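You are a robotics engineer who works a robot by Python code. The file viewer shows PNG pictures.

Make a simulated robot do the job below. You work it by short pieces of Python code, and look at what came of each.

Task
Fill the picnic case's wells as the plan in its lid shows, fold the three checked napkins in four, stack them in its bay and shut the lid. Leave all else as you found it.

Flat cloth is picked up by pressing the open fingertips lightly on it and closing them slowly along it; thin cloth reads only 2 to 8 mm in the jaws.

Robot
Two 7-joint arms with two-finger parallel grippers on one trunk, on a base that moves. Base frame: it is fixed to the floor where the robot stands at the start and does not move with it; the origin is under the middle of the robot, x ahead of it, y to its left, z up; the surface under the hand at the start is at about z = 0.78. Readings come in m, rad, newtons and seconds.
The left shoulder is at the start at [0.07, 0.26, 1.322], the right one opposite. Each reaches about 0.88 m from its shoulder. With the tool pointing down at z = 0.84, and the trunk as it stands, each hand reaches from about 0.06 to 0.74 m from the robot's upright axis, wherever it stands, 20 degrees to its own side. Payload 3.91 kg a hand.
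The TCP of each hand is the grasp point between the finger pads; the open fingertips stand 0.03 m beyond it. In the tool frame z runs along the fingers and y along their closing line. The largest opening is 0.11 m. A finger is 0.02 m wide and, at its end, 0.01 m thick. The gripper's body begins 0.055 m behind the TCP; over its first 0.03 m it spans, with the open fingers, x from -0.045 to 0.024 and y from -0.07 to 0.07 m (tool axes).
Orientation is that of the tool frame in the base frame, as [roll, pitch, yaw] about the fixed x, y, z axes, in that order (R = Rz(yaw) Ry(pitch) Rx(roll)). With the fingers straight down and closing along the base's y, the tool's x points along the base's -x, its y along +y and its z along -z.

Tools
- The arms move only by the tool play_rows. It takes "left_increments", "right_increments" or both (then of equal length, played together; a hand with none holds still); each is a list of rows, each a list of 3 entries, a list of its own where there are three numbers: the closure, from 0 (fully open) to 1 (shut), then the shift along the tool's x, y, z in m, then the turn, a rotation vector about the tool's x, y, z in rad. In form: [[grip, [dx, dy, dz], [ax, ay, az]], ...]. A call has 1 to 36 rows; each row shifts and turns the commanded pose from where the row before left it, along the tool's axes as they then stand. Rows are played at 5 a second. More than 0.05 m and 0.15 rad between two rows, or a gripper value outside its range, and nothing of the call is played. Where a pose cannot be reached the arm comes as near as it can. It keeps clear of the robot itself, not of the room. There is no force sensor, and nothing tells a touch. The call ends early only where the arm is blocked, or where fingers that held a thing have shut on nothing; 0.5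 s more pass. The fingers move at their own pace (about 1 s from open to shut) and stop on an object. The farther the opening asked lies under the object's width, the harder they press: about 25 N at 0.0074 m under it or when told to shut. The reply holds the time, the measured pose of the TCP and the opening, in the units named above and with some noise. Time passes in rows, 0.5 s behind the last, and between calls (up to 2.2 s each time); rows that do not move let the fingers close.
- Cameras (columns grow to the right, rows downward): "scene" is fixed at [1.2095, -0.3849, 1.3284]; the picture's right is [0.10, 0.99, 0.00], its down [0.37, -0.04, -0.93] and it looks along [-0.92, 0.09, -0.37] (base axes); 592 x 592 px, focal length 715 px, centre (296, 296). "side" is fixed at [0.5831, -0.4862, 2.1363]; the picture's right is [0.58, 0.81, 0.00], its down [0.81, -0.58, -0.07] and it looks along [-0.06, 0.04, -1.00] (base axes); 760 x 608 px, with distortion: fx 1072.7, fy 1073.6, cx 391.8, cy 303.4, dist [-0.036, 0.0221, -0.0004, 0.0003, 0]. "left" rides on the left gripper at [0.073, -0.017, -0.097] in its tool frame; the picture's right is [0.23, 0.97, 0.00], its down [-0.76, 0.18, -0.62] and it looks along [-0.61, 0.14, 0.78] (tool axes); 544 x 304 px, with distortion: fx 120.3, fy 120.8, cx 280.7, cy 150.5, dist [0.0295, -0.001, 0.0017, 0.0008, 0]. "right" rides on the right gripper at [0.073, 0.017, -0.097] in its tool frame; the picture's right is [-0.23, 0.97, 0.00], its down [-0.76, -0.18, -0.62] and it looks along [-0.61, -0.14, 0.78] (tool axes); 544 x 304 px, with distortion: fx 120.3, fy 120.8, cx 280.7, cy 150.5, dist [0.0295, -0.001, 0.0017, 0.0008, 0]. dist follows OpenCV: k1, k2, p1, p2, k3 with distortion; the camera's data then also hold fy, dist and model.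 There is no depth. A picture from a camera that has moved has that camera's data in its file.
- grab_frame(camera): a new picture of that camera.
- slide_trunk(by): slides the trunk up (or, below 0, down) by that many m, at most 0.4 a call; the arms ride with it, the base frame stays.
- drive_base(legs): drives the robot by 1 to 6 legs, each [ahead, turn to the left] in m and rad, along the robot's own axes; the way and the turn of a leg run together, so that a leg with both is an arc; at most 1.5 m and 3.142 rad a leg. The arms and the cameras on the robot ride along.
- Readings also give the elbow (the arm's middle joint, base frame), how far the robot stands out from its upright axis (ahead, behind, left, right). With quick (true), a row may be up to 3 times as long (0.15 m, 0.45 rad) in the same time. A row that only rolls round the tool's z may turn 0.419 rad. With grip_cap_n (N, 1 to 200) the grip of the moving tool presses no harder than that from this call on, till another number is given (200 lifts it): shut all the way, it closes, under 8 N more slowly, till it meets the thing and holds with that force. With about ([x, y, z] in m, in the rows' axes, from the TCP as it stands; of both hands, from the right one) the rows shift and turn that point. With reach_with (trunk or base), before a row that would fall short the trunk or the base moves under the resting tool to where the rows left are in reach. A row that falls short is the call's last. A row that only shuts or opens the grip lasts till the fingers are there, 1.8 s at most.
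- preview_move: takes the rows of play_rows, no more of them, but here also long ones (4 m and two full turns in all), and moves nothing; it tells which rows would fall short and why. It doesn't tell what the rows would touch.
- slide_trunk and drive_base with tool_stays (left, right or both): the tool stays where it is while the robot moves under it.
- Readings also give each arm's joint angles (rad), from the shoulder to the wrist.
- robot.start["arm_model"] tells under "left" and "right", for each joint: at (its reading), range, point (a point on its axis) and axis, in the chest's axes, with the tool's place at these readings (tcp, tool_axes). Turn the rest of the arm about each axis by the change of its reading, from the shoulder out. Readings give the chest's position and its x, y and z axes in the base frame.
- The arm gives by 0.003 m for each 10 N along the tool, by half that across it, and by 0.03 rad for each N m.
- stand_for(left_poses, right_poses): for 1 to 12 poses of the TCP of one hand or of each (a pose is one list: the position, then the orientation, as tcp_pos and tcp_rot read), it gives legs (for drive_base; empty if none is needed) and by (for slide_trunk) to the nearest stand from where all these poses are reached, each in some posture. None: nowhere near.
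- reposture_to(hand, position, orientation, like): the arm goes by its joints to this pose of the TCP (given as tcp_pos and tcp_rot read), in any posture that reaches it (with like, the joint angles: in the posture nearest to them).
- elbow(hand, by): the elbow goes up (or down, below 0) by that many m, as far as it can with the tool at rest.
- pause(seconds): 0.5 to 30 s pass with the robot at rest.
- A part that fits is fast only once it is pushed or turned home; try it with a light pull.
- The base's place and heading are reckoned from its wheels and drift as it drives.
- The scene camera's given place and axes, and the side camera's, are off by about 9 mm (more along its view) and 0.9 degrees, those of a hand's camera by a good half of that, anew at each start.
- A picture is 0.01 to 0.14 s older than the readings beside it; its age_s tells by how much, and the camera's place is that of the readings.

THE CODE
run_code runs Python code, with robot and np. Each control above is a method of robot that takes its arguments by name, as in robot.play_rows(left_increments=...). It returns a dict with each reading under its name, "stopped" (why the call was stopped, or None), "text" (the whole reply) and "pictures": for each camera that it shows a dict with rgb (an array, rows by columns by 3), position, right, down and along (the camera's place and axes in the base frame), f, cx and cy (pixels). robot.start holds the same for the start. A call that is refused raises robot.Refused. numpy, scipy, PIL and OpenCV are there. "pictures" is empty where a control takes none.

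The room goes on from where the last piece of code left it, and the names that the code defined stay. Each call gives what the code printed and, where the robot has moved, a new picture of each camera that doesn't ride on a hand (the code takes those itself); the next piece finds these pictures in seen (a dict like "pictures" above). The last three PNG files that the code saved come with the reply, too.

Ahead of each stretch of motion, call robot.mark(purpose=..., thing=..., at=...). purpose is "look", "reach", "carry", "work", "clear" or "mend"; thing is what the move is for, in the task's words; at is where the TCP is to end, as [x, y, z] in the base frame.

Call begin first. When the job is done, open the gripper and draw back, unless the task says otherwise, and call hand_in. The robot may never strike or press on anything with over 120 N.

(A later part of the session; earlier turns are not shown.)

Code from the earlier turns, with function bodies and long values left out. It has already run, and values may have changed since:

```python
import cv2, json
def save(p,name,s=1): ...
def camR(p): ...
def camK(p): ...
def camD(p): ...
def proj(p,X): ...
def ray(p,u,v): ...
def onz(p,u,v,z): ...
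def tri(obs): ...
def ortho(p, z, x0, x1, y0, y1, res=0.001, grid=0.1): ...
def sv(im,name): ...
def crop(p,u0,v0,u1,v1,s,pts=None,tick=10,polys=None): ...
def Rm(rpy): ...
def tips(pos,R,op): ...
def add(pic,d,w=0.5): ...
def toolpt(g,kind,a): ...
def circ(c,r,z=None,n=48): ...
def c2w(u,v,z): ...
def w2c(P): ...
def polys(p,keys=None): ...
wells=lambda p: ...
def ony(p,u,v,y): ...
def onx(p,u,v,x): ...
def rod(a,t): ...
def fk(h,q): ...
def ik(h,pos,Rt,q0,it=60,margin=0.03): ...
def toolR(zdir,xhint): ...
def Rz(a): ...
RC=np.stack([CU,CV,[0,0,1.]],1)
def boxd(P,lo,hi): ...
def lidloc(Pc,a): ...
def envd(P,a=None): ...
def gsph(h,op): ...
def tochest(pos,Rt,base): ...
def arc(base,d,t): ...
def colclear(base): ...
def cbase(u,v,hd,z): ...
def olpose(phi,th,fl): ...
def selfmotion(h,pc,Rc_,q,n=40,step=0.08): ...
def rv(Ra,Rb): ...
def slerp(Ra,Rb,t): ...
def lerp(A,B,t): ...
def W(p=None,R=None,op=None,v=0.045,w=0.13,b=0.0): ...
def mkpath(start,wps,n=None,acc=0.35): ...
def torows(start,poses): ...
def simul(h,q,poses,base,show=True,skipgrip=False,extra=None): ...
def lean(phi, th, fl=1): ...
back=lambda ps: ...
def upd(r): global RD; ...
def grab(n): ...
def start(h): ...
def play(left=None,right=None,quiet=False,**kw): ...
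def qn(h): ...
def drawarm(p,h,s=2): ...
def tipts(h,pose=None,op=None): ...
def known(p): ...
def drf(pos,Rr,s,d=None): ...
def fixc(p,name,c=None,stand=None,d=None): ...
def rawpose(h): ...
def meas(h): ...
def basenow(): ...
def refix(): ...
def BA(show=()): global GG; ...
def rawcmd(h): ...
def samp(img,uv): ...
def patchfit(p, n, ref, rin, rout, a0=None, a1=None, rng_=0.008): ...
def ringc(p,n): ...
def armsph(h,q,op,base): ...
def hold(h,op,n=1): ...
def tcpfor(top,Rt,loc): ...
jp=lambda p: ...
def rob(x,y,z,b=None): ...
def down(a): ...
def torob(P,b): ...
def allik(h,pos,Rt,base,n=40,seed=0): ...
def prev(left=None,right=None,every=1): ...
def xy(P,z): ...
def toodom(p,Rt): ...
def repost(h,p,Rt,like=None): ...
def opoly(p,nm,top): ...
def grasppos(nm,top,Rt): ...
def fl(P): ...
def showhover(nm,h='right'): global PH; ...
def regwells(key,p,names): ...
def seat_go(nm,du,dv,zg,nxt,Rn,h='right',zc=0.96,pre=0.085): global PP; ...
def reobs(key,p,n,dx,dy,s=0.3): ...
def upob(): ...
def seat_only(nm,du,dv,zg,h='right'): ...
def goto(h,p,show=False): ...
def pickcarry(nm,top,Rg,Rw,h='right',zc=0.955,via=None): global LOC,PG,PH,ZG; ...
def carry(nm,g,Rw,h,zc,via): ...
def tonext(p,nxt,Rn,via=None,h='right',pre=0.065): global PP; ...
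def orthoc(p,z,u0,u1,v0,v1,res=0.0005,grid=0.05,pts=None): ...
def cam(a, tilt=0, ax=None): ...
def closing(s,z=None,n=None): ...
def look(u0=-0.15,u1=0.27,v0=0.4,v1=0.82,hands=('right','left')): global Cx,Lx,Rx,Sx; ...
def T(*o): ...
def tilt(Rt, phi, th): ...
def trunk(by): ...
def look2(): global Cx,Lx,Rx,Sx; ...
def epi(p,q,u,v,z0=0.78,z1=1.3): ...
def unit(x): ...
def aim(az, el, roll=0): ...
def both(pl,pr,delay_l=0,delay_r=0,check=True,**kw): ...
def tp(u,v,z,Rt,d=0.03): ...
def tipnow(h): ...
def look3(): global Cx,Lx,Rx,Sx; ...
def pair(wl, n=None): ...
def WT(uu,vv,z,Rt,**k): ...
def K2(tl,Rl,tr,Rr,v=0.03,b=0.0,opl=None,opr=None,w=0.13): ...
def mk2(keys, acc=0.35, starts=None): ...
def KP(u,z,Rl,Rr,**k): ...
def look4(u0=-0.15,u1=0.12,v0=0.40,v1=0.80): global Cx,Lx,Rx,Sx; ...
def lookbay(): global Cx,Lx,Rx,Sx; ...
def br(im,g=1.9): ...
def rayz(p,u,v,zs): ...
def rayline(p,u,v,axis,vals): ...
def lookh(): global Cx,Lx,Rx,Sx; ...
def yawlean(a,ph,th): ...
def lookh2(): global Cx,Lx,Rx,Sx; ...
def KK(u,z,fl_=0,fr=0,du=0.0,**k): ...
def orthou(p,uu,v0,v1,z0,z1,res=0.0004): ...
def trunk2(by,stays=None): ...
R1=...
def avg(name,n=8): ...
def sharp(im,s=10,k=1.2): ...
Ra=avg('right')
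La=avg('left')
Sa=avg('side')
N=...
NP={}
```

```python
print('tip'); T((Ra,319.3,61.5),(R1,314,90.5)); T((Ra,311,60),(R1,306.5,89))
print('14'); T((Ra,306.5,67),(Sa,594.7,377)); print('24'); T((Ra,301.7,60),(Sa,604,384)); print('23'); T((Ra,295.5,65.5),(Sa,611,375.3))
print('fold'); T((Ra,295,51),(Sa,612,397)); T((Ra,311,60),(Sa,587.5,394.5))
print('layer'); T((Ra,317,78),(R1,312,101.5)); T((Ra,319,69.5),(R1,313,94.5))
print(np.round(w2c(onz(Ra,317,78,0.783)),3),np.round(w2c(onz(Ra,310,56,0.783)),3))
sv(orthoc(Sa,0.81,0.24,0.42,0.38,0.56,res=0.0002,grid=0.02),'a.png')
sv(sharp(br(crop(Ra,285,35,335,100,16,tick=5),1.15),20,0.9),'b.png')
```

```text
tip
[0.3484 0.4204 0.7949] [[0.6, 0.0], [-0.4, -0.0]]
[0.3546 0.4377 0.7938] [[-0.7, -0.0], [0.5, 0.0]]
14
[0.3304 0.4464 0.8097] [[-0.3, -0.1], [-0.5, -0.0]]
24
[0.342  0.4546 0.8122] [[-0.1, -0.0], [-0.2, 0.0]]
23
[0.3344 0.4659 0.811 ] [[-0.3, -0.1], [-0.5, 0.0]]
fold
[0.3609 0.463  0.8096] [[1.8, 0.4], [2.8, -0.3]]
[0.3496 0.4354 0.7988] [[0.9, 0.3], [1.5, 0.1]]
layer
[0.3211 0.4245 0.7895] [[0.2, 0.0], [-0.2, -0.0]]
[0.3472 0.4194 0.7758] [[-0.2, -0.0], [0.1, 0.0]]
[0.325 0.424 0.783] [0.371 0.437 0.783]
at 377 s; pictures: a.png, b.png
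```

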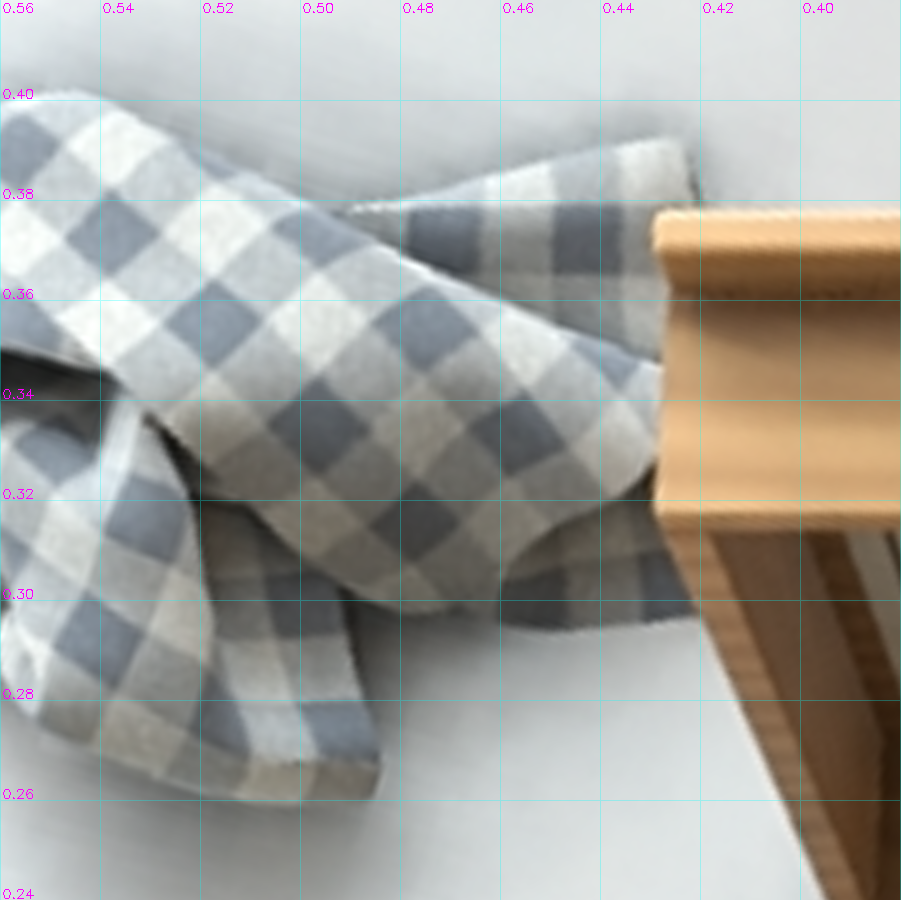

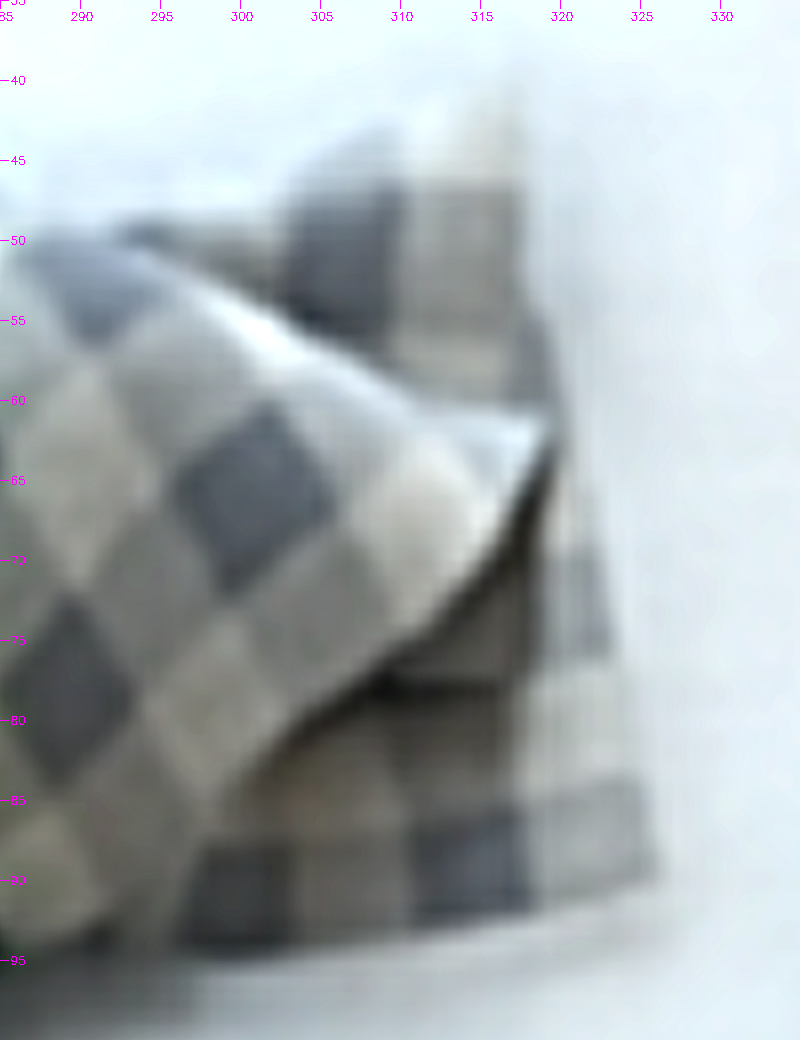

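```python
RT=tilt(cam(90),183,40); dT=RC.T@RT[:,2]; TT_=np.array([0.288,0.499,0.8005])
p=mkpath(start('right'),[WT(*(TT_-0.05*dT),RT,op=0.038,v=0.02,w=0.14,b=0.01),WT(*(TT_-0.028*dT),RT,op=0.038,v=0.012)])
pf=mkpath(p[-1],[WT(*TT_,RT,v=0.01)])
simul('right',qn('right'),p+pf,basenow(),show=True); t=prev(right=p+pf); print(t)
if 'every' in t:
    robot.mark(purpose='reach',thing='blue-grey checked napkin',at=fl(pf[-1][0]))
    play(right=p)
    Rx=grab('right'); Lx=grab('left'); Sx=grab('side')
    sv(crop(Rx,200,50,360,180,7,tick=10),'a.png'); sv(br(crop(Lx,135,0,255,70,9,tick=10),1.2),'b.png')
```

```text
0 [0.183 0.481 0.907] [ 1.37  0.26 -2.02  1.65 -0.88 -0.95 -0.33] [0.    0.044 0.075 0.078 0.099 0.161 0.542]
3 [0.196 0.485 0.896] [ 1.42  0.19 -2.15  1.57 -0.81 -0.85 -0.63] [0.    0.116 0.072 0.079 0.082 0.155 0.413]
6 [0.212 0.489 0.882] [ 1.46  0.09 -2.3   1.47 -0.74 -0.73 -0.97] [0.    0.111 0.07  0.085 0.064 0.148 0.264]
9 [0.228 0.494 0.869] [ 1.48 -0.01 -2.45  1.36 -0.68 -0.62 -1.29] [0.    0.107 0.073 0.086 0.048 0.139 0.112]
12 [0.244 0.497 0.853] [ 1.46 -0.07 -2.54  1.24 -0.63 -0.54 -1.5 ] [0.    0.06  0.071 0.079 0.032 0.123 0.03 ]
15 [0.263 0.498 0.83 ] [ 1.38 -0.08 -2.54  1.08 -0.57 -0.48 -1.59] [0.    0.056 0.061 0.067 0.009 0.103 0.03 ]
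16 [0.269 0.498 0.823] [ 1.36 -0.08 -2.54  1.03 -0.56 -0.46 -1.62] [0.    0.054 0.059 0.065 0.003 0.097 0.03 ]
right n=17 maxerr 0.0001 dq 0.12 lid 0.059 case 0.065 table 0.003 arm 0.097 jm 0.03
every row is in reach
right at [ 0.6597 -0.2171  0.8444] case [0.2511 0.497  0.8444] err mm [ 0.3 -0.2 -0.5] rot [ 0.001  0.002 -0.001] op 0.0389 q [1.316, 0.075, -2.19, 1.169, -0.675, -0.675, -1.854] elbow [0.06 0.3  1.21] chest z 1.3255
at 381 s; pictures: scene, side, a.png, b.png
```

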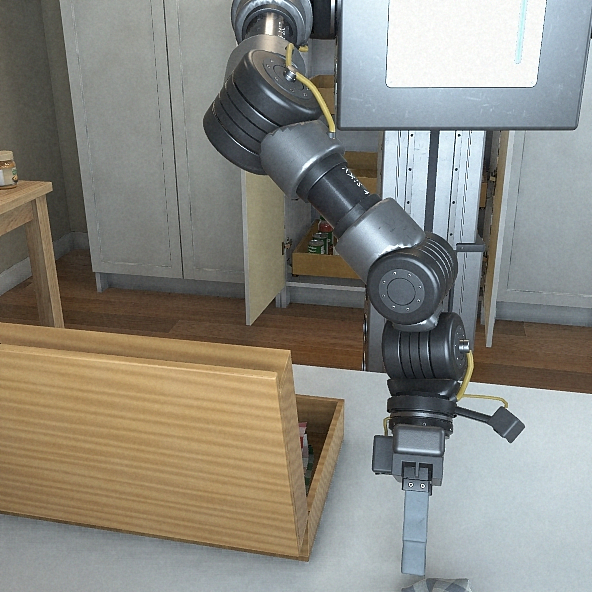

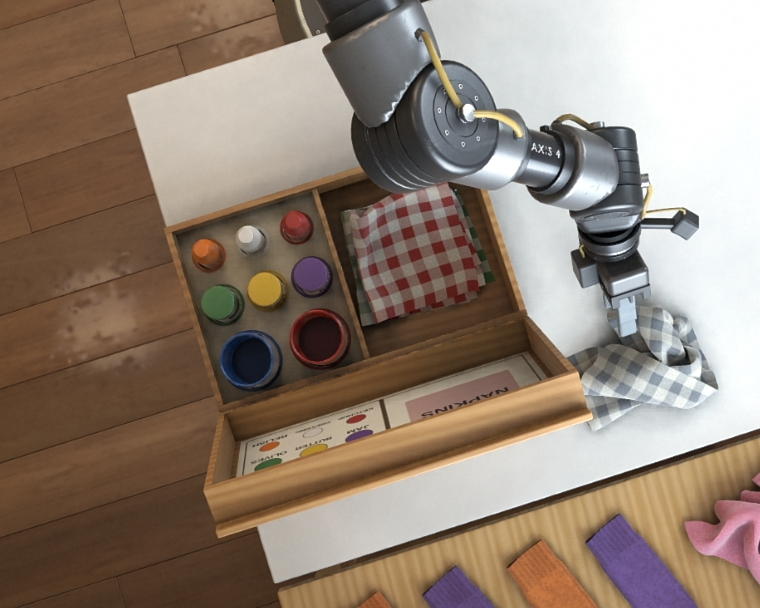

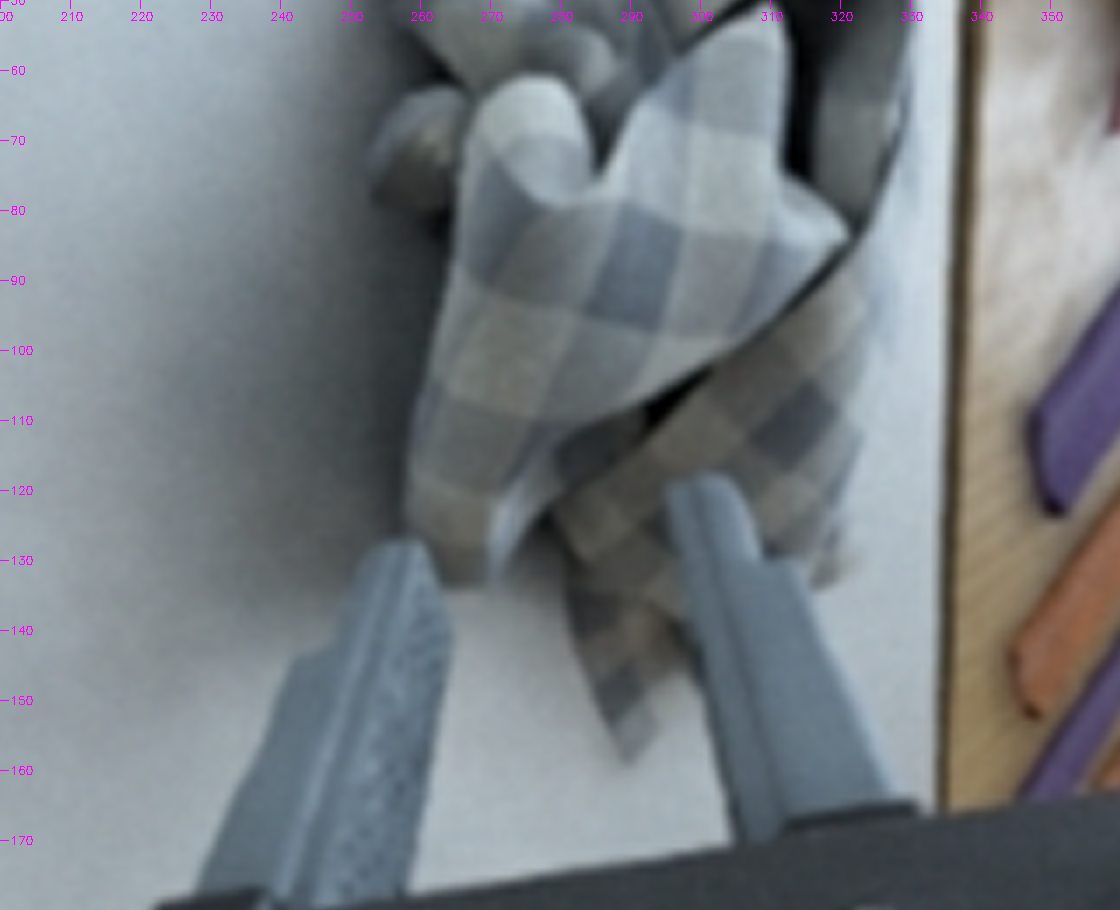

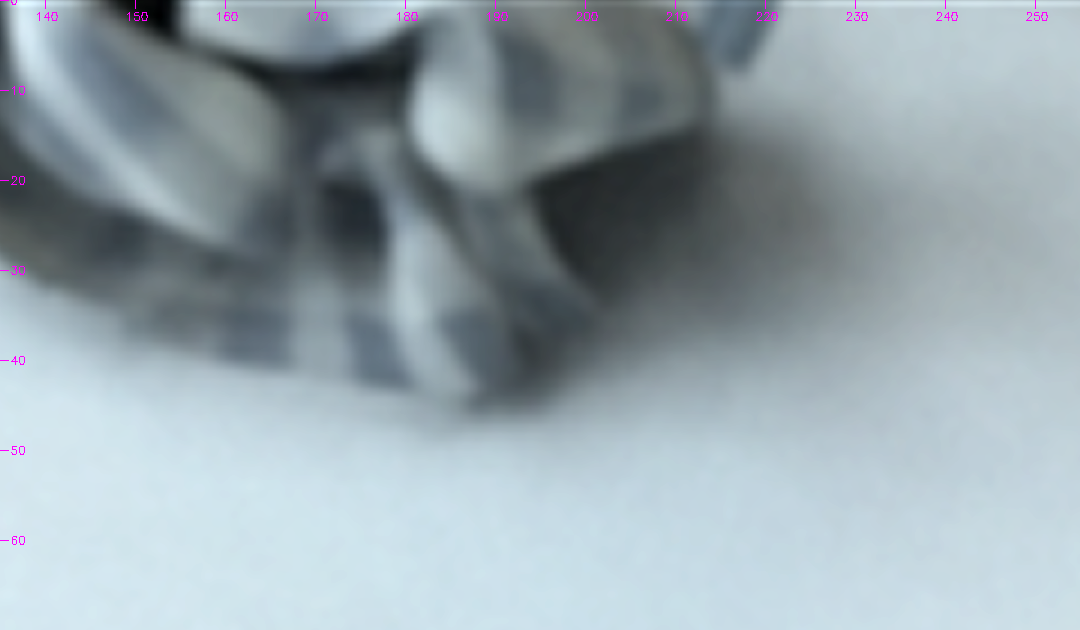

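```python
pf=mkpath(start('right'),[WT(*TT_,RT,v=0.012)])
pf+=[(pf[-1][0],RT,o) for o in (0.024,0.0,0.0)]
r=play(right=pf)
Rx=grab('right'); sv(crop(Rx,200,50,360,180,7,tick=10),'a.png')
```

```text
right at [ 0.6766 -0.2219  0.824 ] case [0.2687 0.4977 0.824 ] err mm [-0.1 -0.2  0.5] rot [ 0.001 -0.001 -0.   ] op 0.0 q [1.26, 0.049, -2.19, 1.019, -0.604, -0.613, -1.948] elbow [0.05 0.31 1.19] chest z 1.3248
at 383 s; pictures: scene, side, a.png
```

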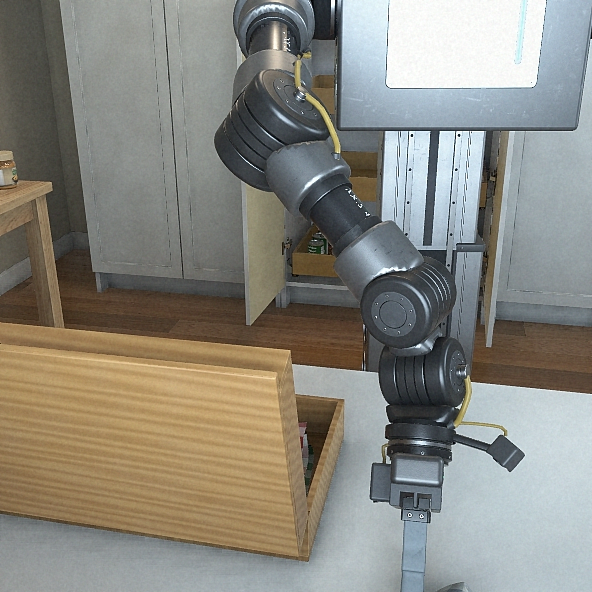

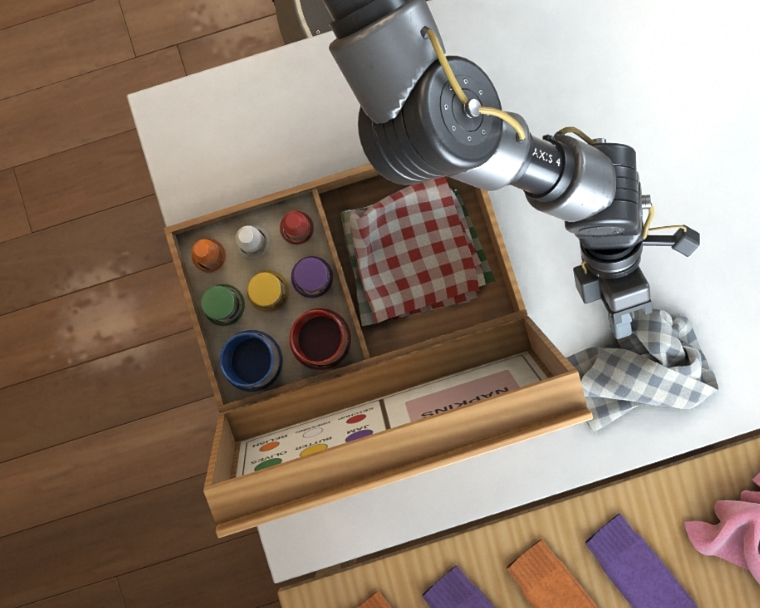

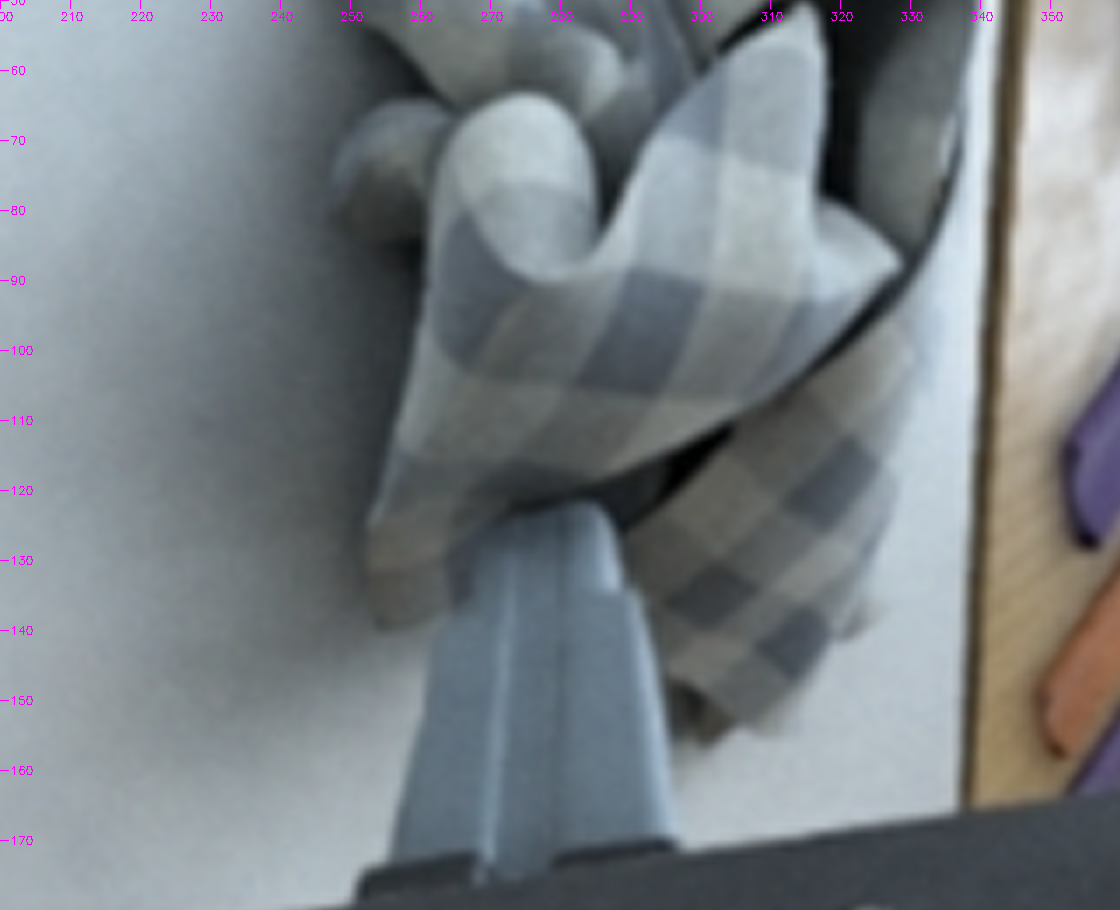

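```python
p=mkpath(start('right'),[WT(*(TT_-0.022*dT),RT,op=0.0,v=0.015,b=0.005),WT(*(TT_-0.040*dT+[-0.004,0.004,0]),RT,op=0.05,v=0.012)])
p+=[p[-1]]
robot.mark(purpose='mend',thing='blue-grey checked napkin',at=fl(p[-1][0]))
r=play(right=p)
Rx=avg('right',4); Lx=avg('left',4); Sx=avg('side',4); Cx=grab('scene')
sv(br(crop(Rx,220,50,340,160,9,tick=10),1.3),'a.png'); sv(br(crop(Lx,150,0,240,55,12,tick=10),1.2),'b.png'); sv(crop(Sx,590,290,700,370,10,tick=10),'c.png')
```

```text
right at [ 0.6494 -0.2101  0.8544] case [0.2392 0.5004 0.8544] err mm [ 0.  -0.2  0.3] rot [-0.001  0.002 -0.001] op 0.0499 q [1.319, 0.094, -2.138, 1.237, -0.733, -0.731, -1.838] elbow [0.06 0.3  1.22] chest z 1.3248
at 384 s; pictures: scene, side, a.png, b.png, c.png
```

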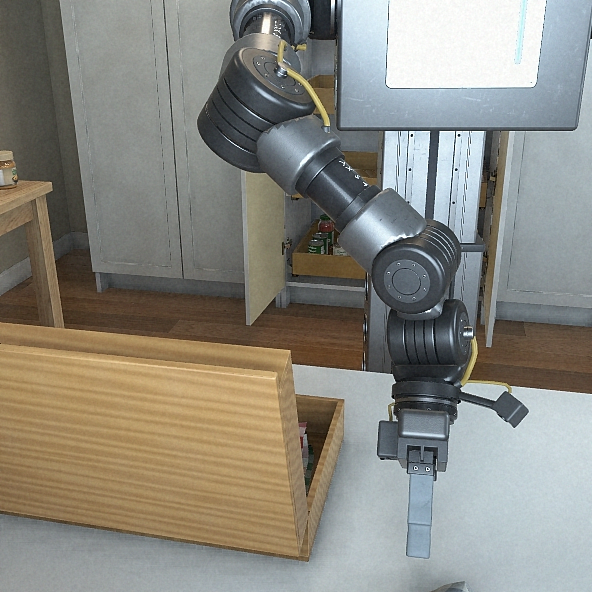

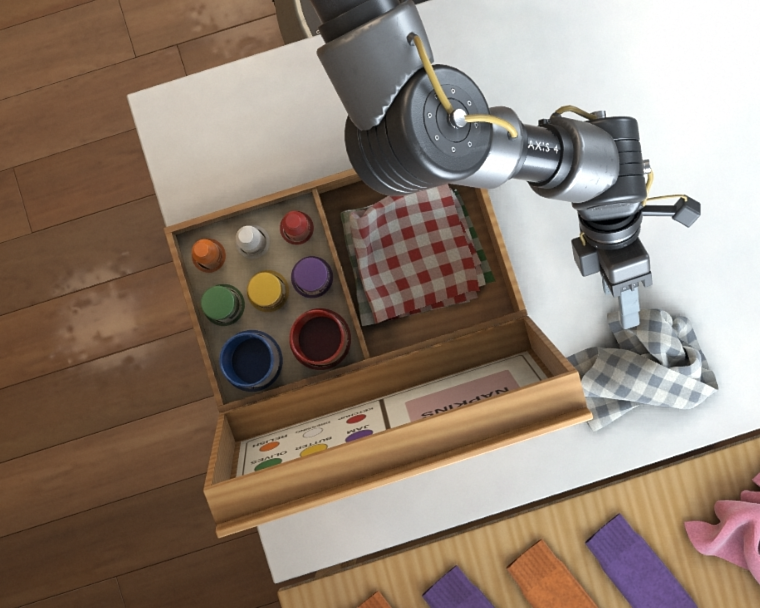

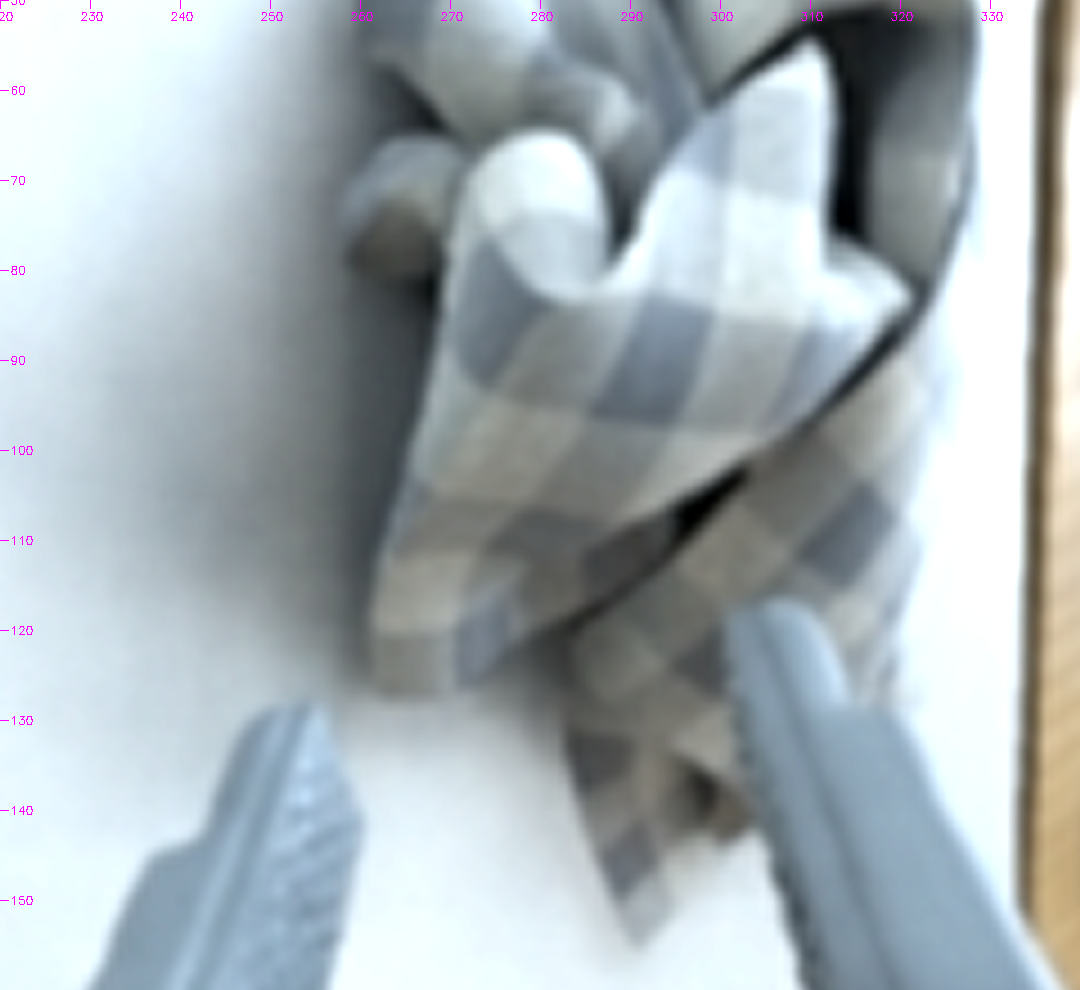

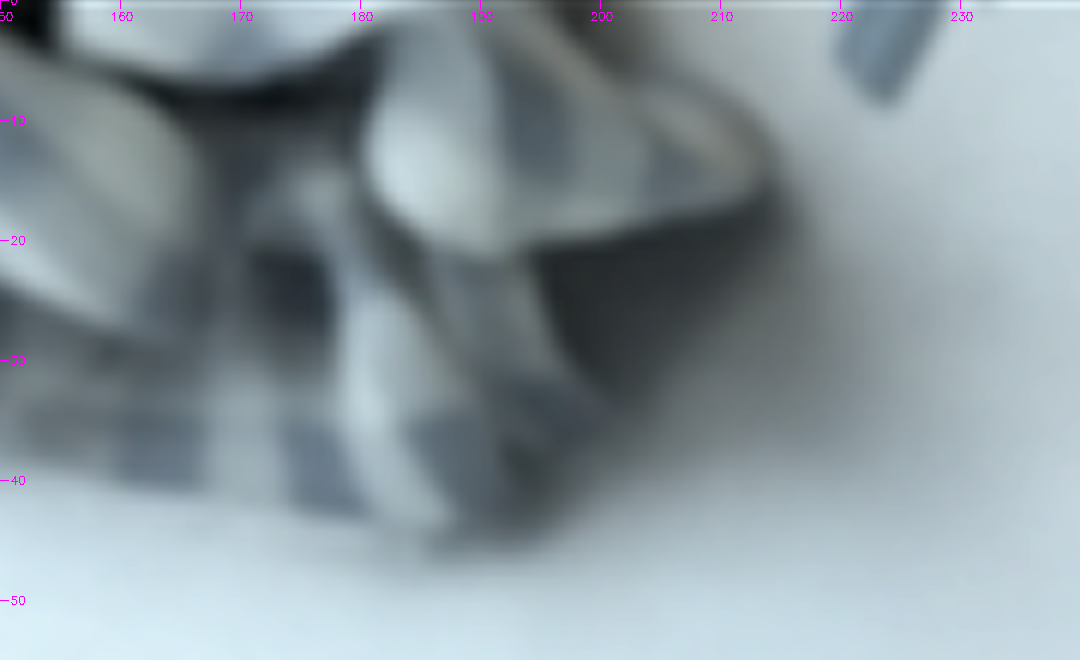

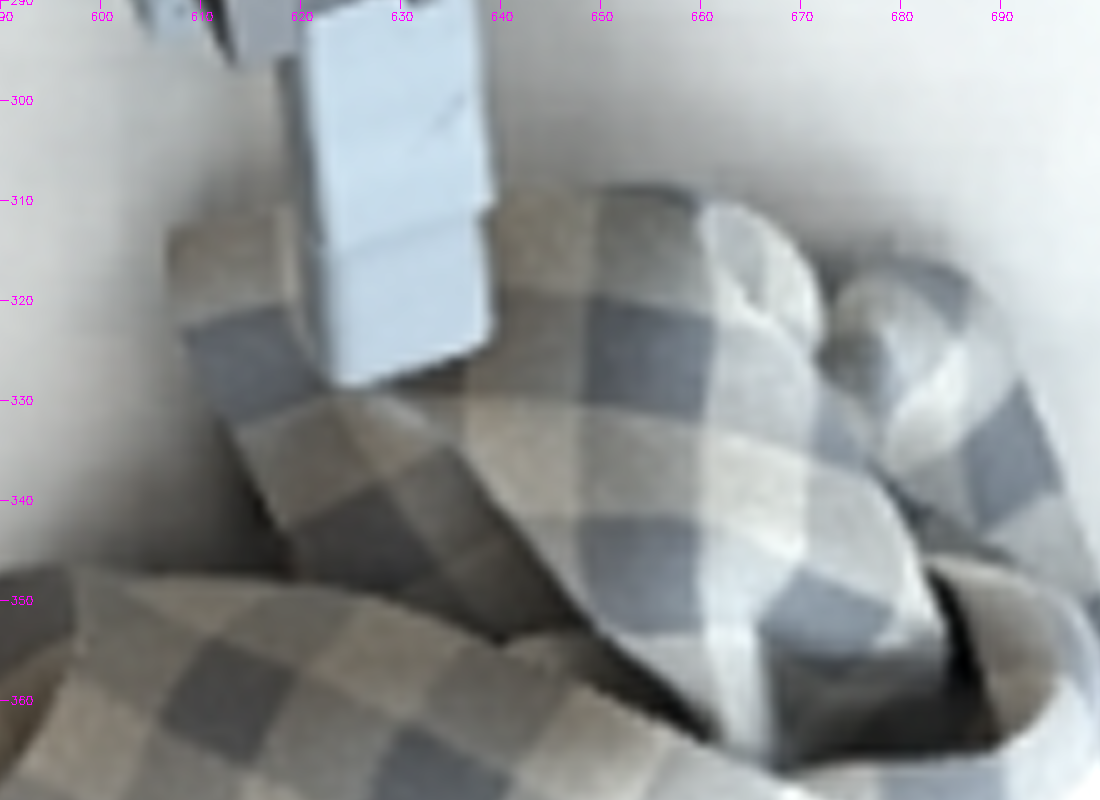

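```python
for k,a,b in [('hem1',(270.5,126.5),(608,322.5)),('hem0',(261.5,126.5),(606.5,313)),('n1',(270.5,120),(618,320)),('hem2',(277,121.5),(613,332.5)),('n2',(277.5,112.5),(623,329.5)),('hem3',(287,117),(618.5,344)),('n3',(284.5,112),(628.5,337.5)),('a',(275,110.5),(636,319)),('b',(285,96),(648.5,319.5)),('c',(296.5,97),(648,330)),('d',(291,82),(661,321)),('e',(299.5,84),(660.5,332))]:
    print(k,end=' '); T((Rx,*a),(Sx,*b))
print('nose'); T((Lx,214,15),(Sx,622,310.5)); T((Lx,192,20.5),(Sx,660,312))
m=meas('right'); print(tipnow('right'))
```

```text
hem1 [0.2726 0.4884 0.7885] [[-0.2, 0.4], [0.5, 0.3]]
hem0 [0.2611 0.4921 0.7815] [[-0.4, 0.7], [0.8, 0.6]]
n1 [0.2731 0.5001 0.794 ] [[-0.1, 0.2], [0.3, 0.2]]
hem2 [0.2863 0.4904 0.7887] [[-0.2, 0.3], [0.4, 0.2]]
n2 [0.2873 0.5037 0.7933] [[-0.6, 1.3], [1.5, 0.7]]
hem3 [0.3021 0.4915 0.7952] [[-0.3, 0.6], [0.7, 0.3]]
n3 [0.297  0.5037 0.8   ] [[0.2, -0.4], [-0.4, -0.2]]
a [0.2768 0.5165 0.8095] [[0.7, -1.6], [-1.6, -0.7]]
b [0.2836 0.5297 0.8244] [[-0.2, 0.6], [0.5, 0.1]]
c [0.2956 0.5242 0.8298] [[-0.3, 1.0], [0.9, 0.2]]
d [0.2897 0.5419 0.8315] [[-0.2, 0.7], [0.5, 0.1]]
e [0.3021 0.5368 0.8315] [[-0.1, 0.4], [0.3, 0.0]]
nose
[0.2606 0.5079 0.7906] [[-1.3, -0.1], [-1.5, -1.6]]
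[0.2818 0.5515 0.8067] [[1.8, 0.0], [2.0, 1.7]]
[0.25845682 0.50150378 0.83144163]
at 384 s; pictures: none, as the robot has not moved
```

```python
for ph,th in [(183,0),(183,6),(183,12),(270,10),(270,20),(265,25)]:
    Rt=tilt(cam(90),ph,th)
    p=mkpath(start('right'),[WT(0.27,0.503,0.82,Rt,op=0.044,v=0.02,b=0.01),WT(0.272,0.503,0.779,Rt,v=0.01)])
    print(ph,th,np.round(simul('right',qn('right'),p,basenow(),show=False),2),prev(right=p)[:200])
```

```text
right n=11 maxerr 0.0403 dq 0.51 lid 0.057 case 0.072 table 0.011 arm 0.047 jm 0.03
183 0 [ 1.18 -0.25 -2.54  0.16 -0.8   0.72 -2.01] right hand would fall short: row 7, 8, 9, 10, 11 (row 7: joint 3 at its end (1 is at the shoulder); short by 0.004 m and 0.07 rad; the last pose is in reach with the trunk moved by -0.05 m; with reach
right n=11 maxerr 0.0178 dq 0.36 lid 0.057 case 0.070 table 0.001 arm 0.050 jm 0.03
183 6 [ 1.26 -0.18 -2.54  0.43 -0.7   0.49 -1.87] right hand would fall short: row 8, 9, 10, 11 (row 8: joint 3 at its end (1 is at the shoulder); short by 0.01 m and 0.0 rad; another posture of the arm reaches the last pose; with reach_with the robo
right n=10 maxerr 0.0002 dq 0.19 lid 0.063 case 0.072 table -0.008 arm 0.061 jm 0.05
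183 12 [ 1.17 -0.24 -2.51  0.24 -0.75  0.44 -1.98] every row is in reach
right n=11 maxerr 0.0165 dq 0.38 lid 0.039 case 0.058 table 0.003 arm 0.008 jm 0.03
270 10 [ 1.25 -0.11 -2.54  0.41 -0.52  0.66 -1.84] right hand would fall short: row 8, 9, 10, 11 (row 8: joint 3 at its end (1 is at the shoulder); short by 0.004 m and 0.0 rad; the last pose is in reach with the trunk moved by -0.15 m; with reach_wit
right n=12 maxerr 0.0018 dq 0.22 lid 0.012 case 0.048 table -0.003 arm -0.027 jm 0.03
270 20 [ 1.15 -0.09 -2.54  0.22 -0.34  0.82 -1.83] every row is in reach
right n=12 maxerr 0.0002 dq 0.20 lid -0.002 case 0.041 table -0.005 arm -0.024 jm 0.27
265 25 [ 1.16 -0.02 -2.22  0.3  -0.5   0.66 -2.12] every row is in reach
at 384 s; pictures: scene, side
```

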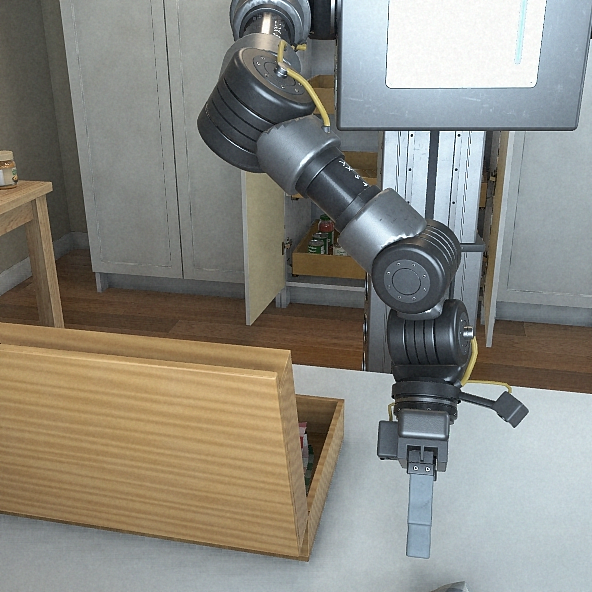

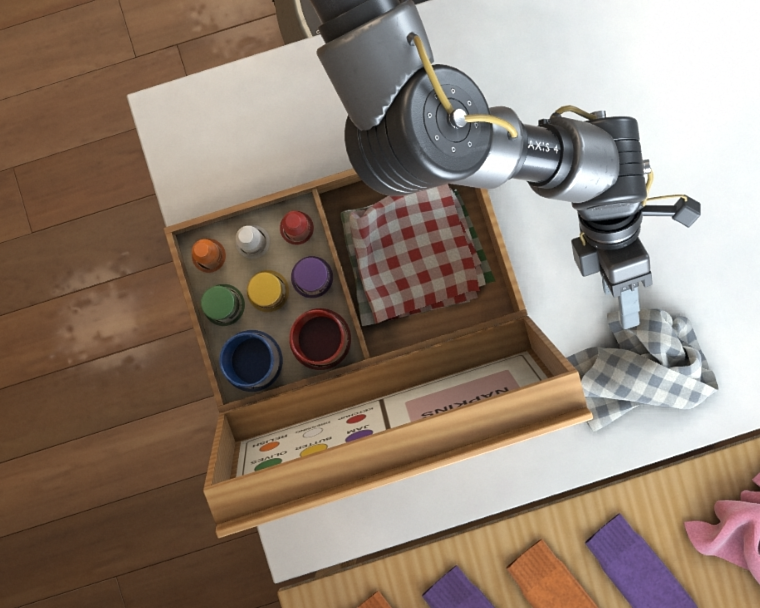

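```python
for th in (18,22,26,30):
    RT2=tilt(cam(45),225,th); zt=0.7815+0.01*np.sin(np.radians(th))-0.003
    p=mkpath(start('right'),[WT(0.258,0.511,0.825,RT2,op=0.044,v=0.02,w=0.14,b=0.01),WT(0.267,0.518,0.797,RT2,v=0.012,b=0.004),WT(0.268,0.519,zt,RT2,v=0.006)])
    q=simul('right',qn('right'),p,basenow(),show=False); t=prev(right=p); print(th,np.round(q,2),t[:100])
    if 'every' in t and q[3]>0.5: break
if 'every' in t:
    P=p[-1][0]; p+=[p[-1]]+[(P,RT2,o) for o in (0.036,0.028,0.02,0.012,0.0,0.0)]
    robot.mark(purpose='mend',thing='blue-grey checked napkin',at=fl(P))
    r=play(right=p); print(tipnow('right'))
    Rx=grab('right'); Lx=grab('left'); Sx=grab('side')
    sv(br(crop(Rx,220,50,340,160,9,tick=10),1.3),'a.png'); sv(br(crop(Lx,150,0,240,55,12,tick=10),1.2),'b.png')
```

```text
right n=14 maxerr 0.0001 dq 0.09 lid 0.032 case 0.068 table -0.001 arm 0.040 jm 0.43
18 [ 1.16  0.02 -1.76  0.57 -0.8  -0.05 -1.61] every row is in reach
right at [ 0.6746 -0.206   0.8129] case [0.2618 0.5122 0.8129] err mm [ 0.3 -0.4  2.8] rot [-0.004 -0.     0.001] op 0.0023 q [1.164, 0.028, -1.763, 0.583, -0.808, -0.059, -1.6] elbow [0.04 0.32 1.17] chest z 1.3248
[0.26847003 0.5186648  0.78436701]
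at 395 s; pictures: scene, side, a.png, b.png
```

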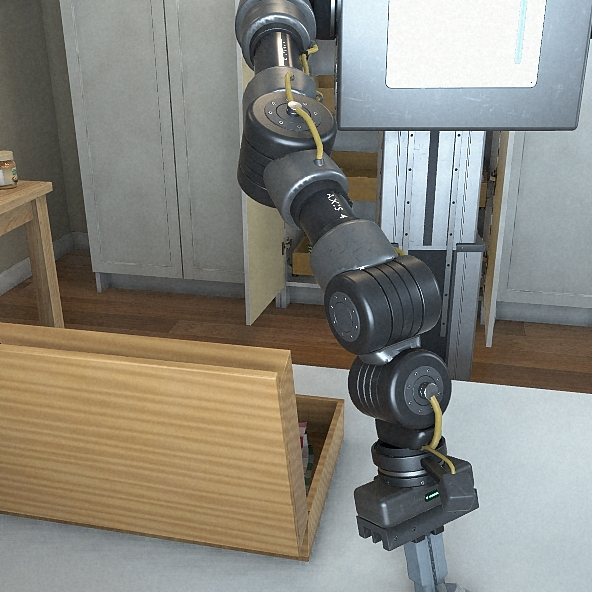

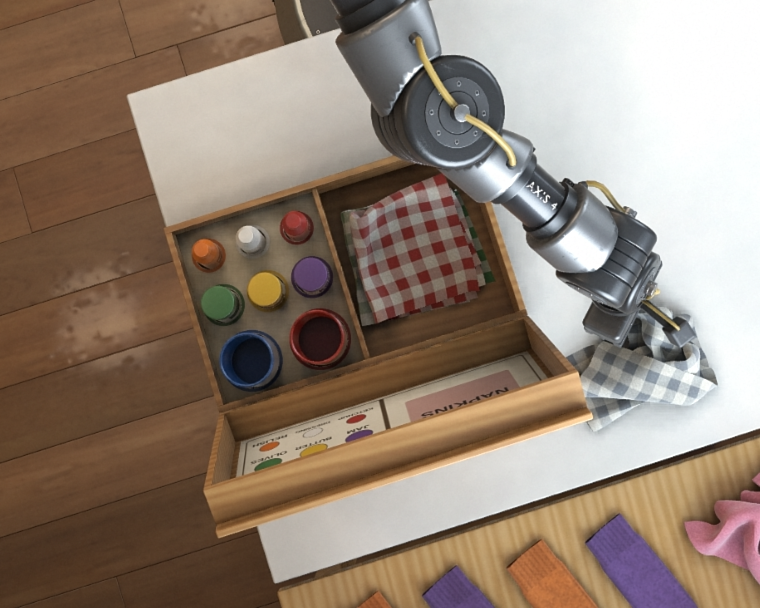

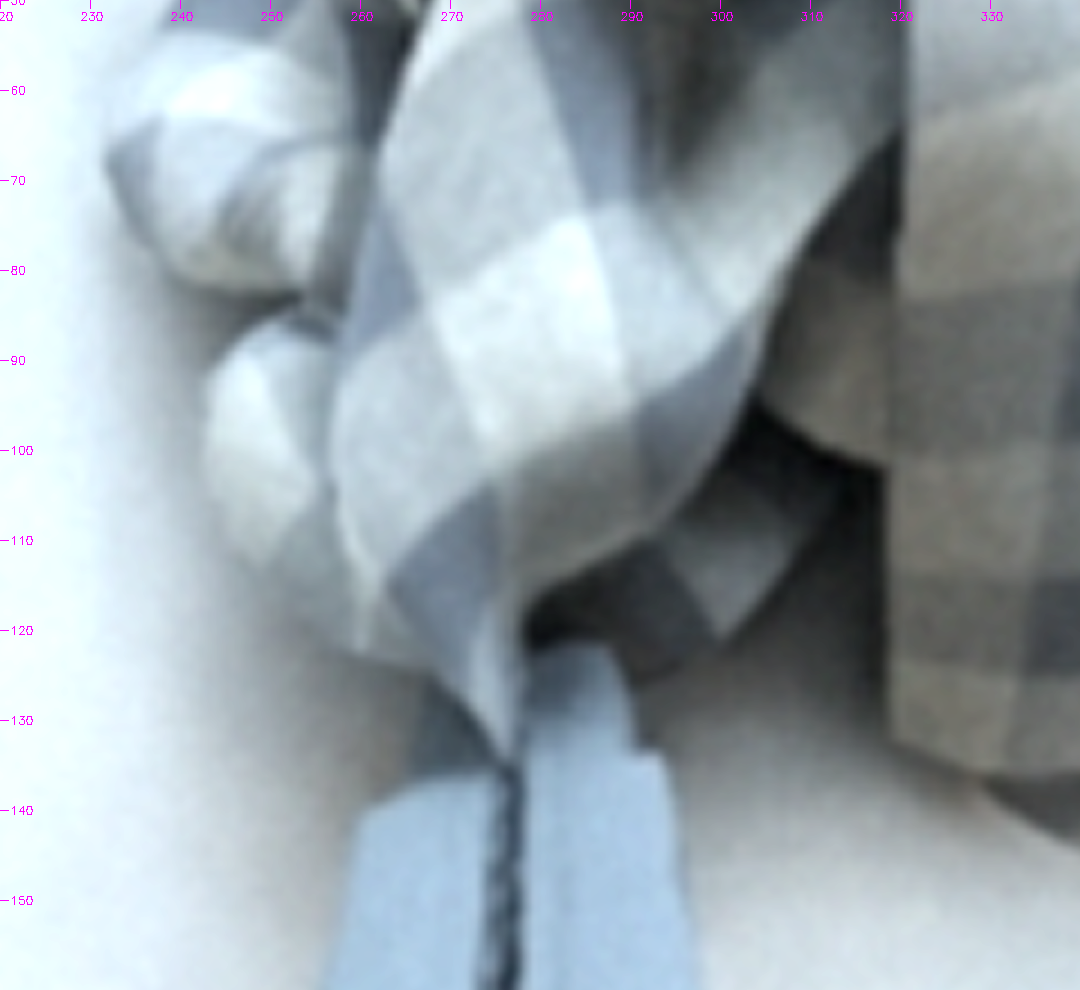

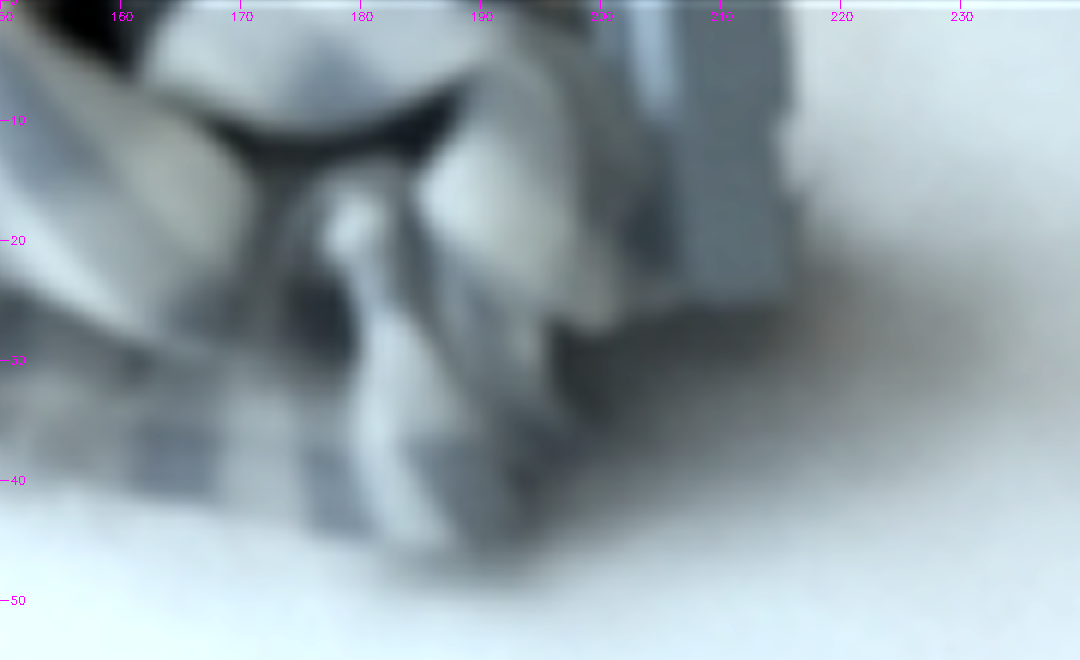

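```python
RH5=tilt(cam(10),-130,22)
p=mkpath(start('right'),[WT(0.258,0.53,0.85,RT2,op=0.0,v=0.018,b=0.03),WT(0.19,0.57,1.02,slerp(RT2,RH5,0.5),v=0.03,b=0.06),WT(0.08,0.575,1.125,RH5,v=0.026)])
robot.mark(purpose='work',thing='blue-grey checked napkin',at=fl(p[-1][0]+[0,0,0.1]))
r=goto('right',p)
if r and not r['stopped']:
    trunk2(0.10)
    lookh(); sv(np.hstack([crop(Cx,440,95,592,295,5,tick=10),crop(Cx,440,290,592,490,5,tick=10)]),'b.png')
```

```text
right n=17 maxerr 0.0002 dq 0.16 lid 0.041 case 0.074 table 0.012 arm 0.043 jm 0.03
right at [ 0.5126 -0.0968  1.1531] case [0.0739 0.5656 1.1531] err mm [ 0.8 -1.1  0.3] rot [-0.    -0.     0.002] op 0.0023 q [1.868, 0.194, -1.686, 1.962, -1.23, -0.096, 0.234] elbow [0.07 0.26 1.43] chest z 1.3258
left [0.0822 0.7758 1.0194] [1.396, 0.682, -1.939, 1.354, -0.658, 0.627, -2.522]
right [0.0817 0.5746 1.2242] [1.868, 0.194, -1.689, 1.962, -1.227, -0.094, 0.232]
chest [0.0243, -0.0274, 1.4255] 0.0357 0.0023
at 401 s; pictures: scene, side, a.png, b.png
```

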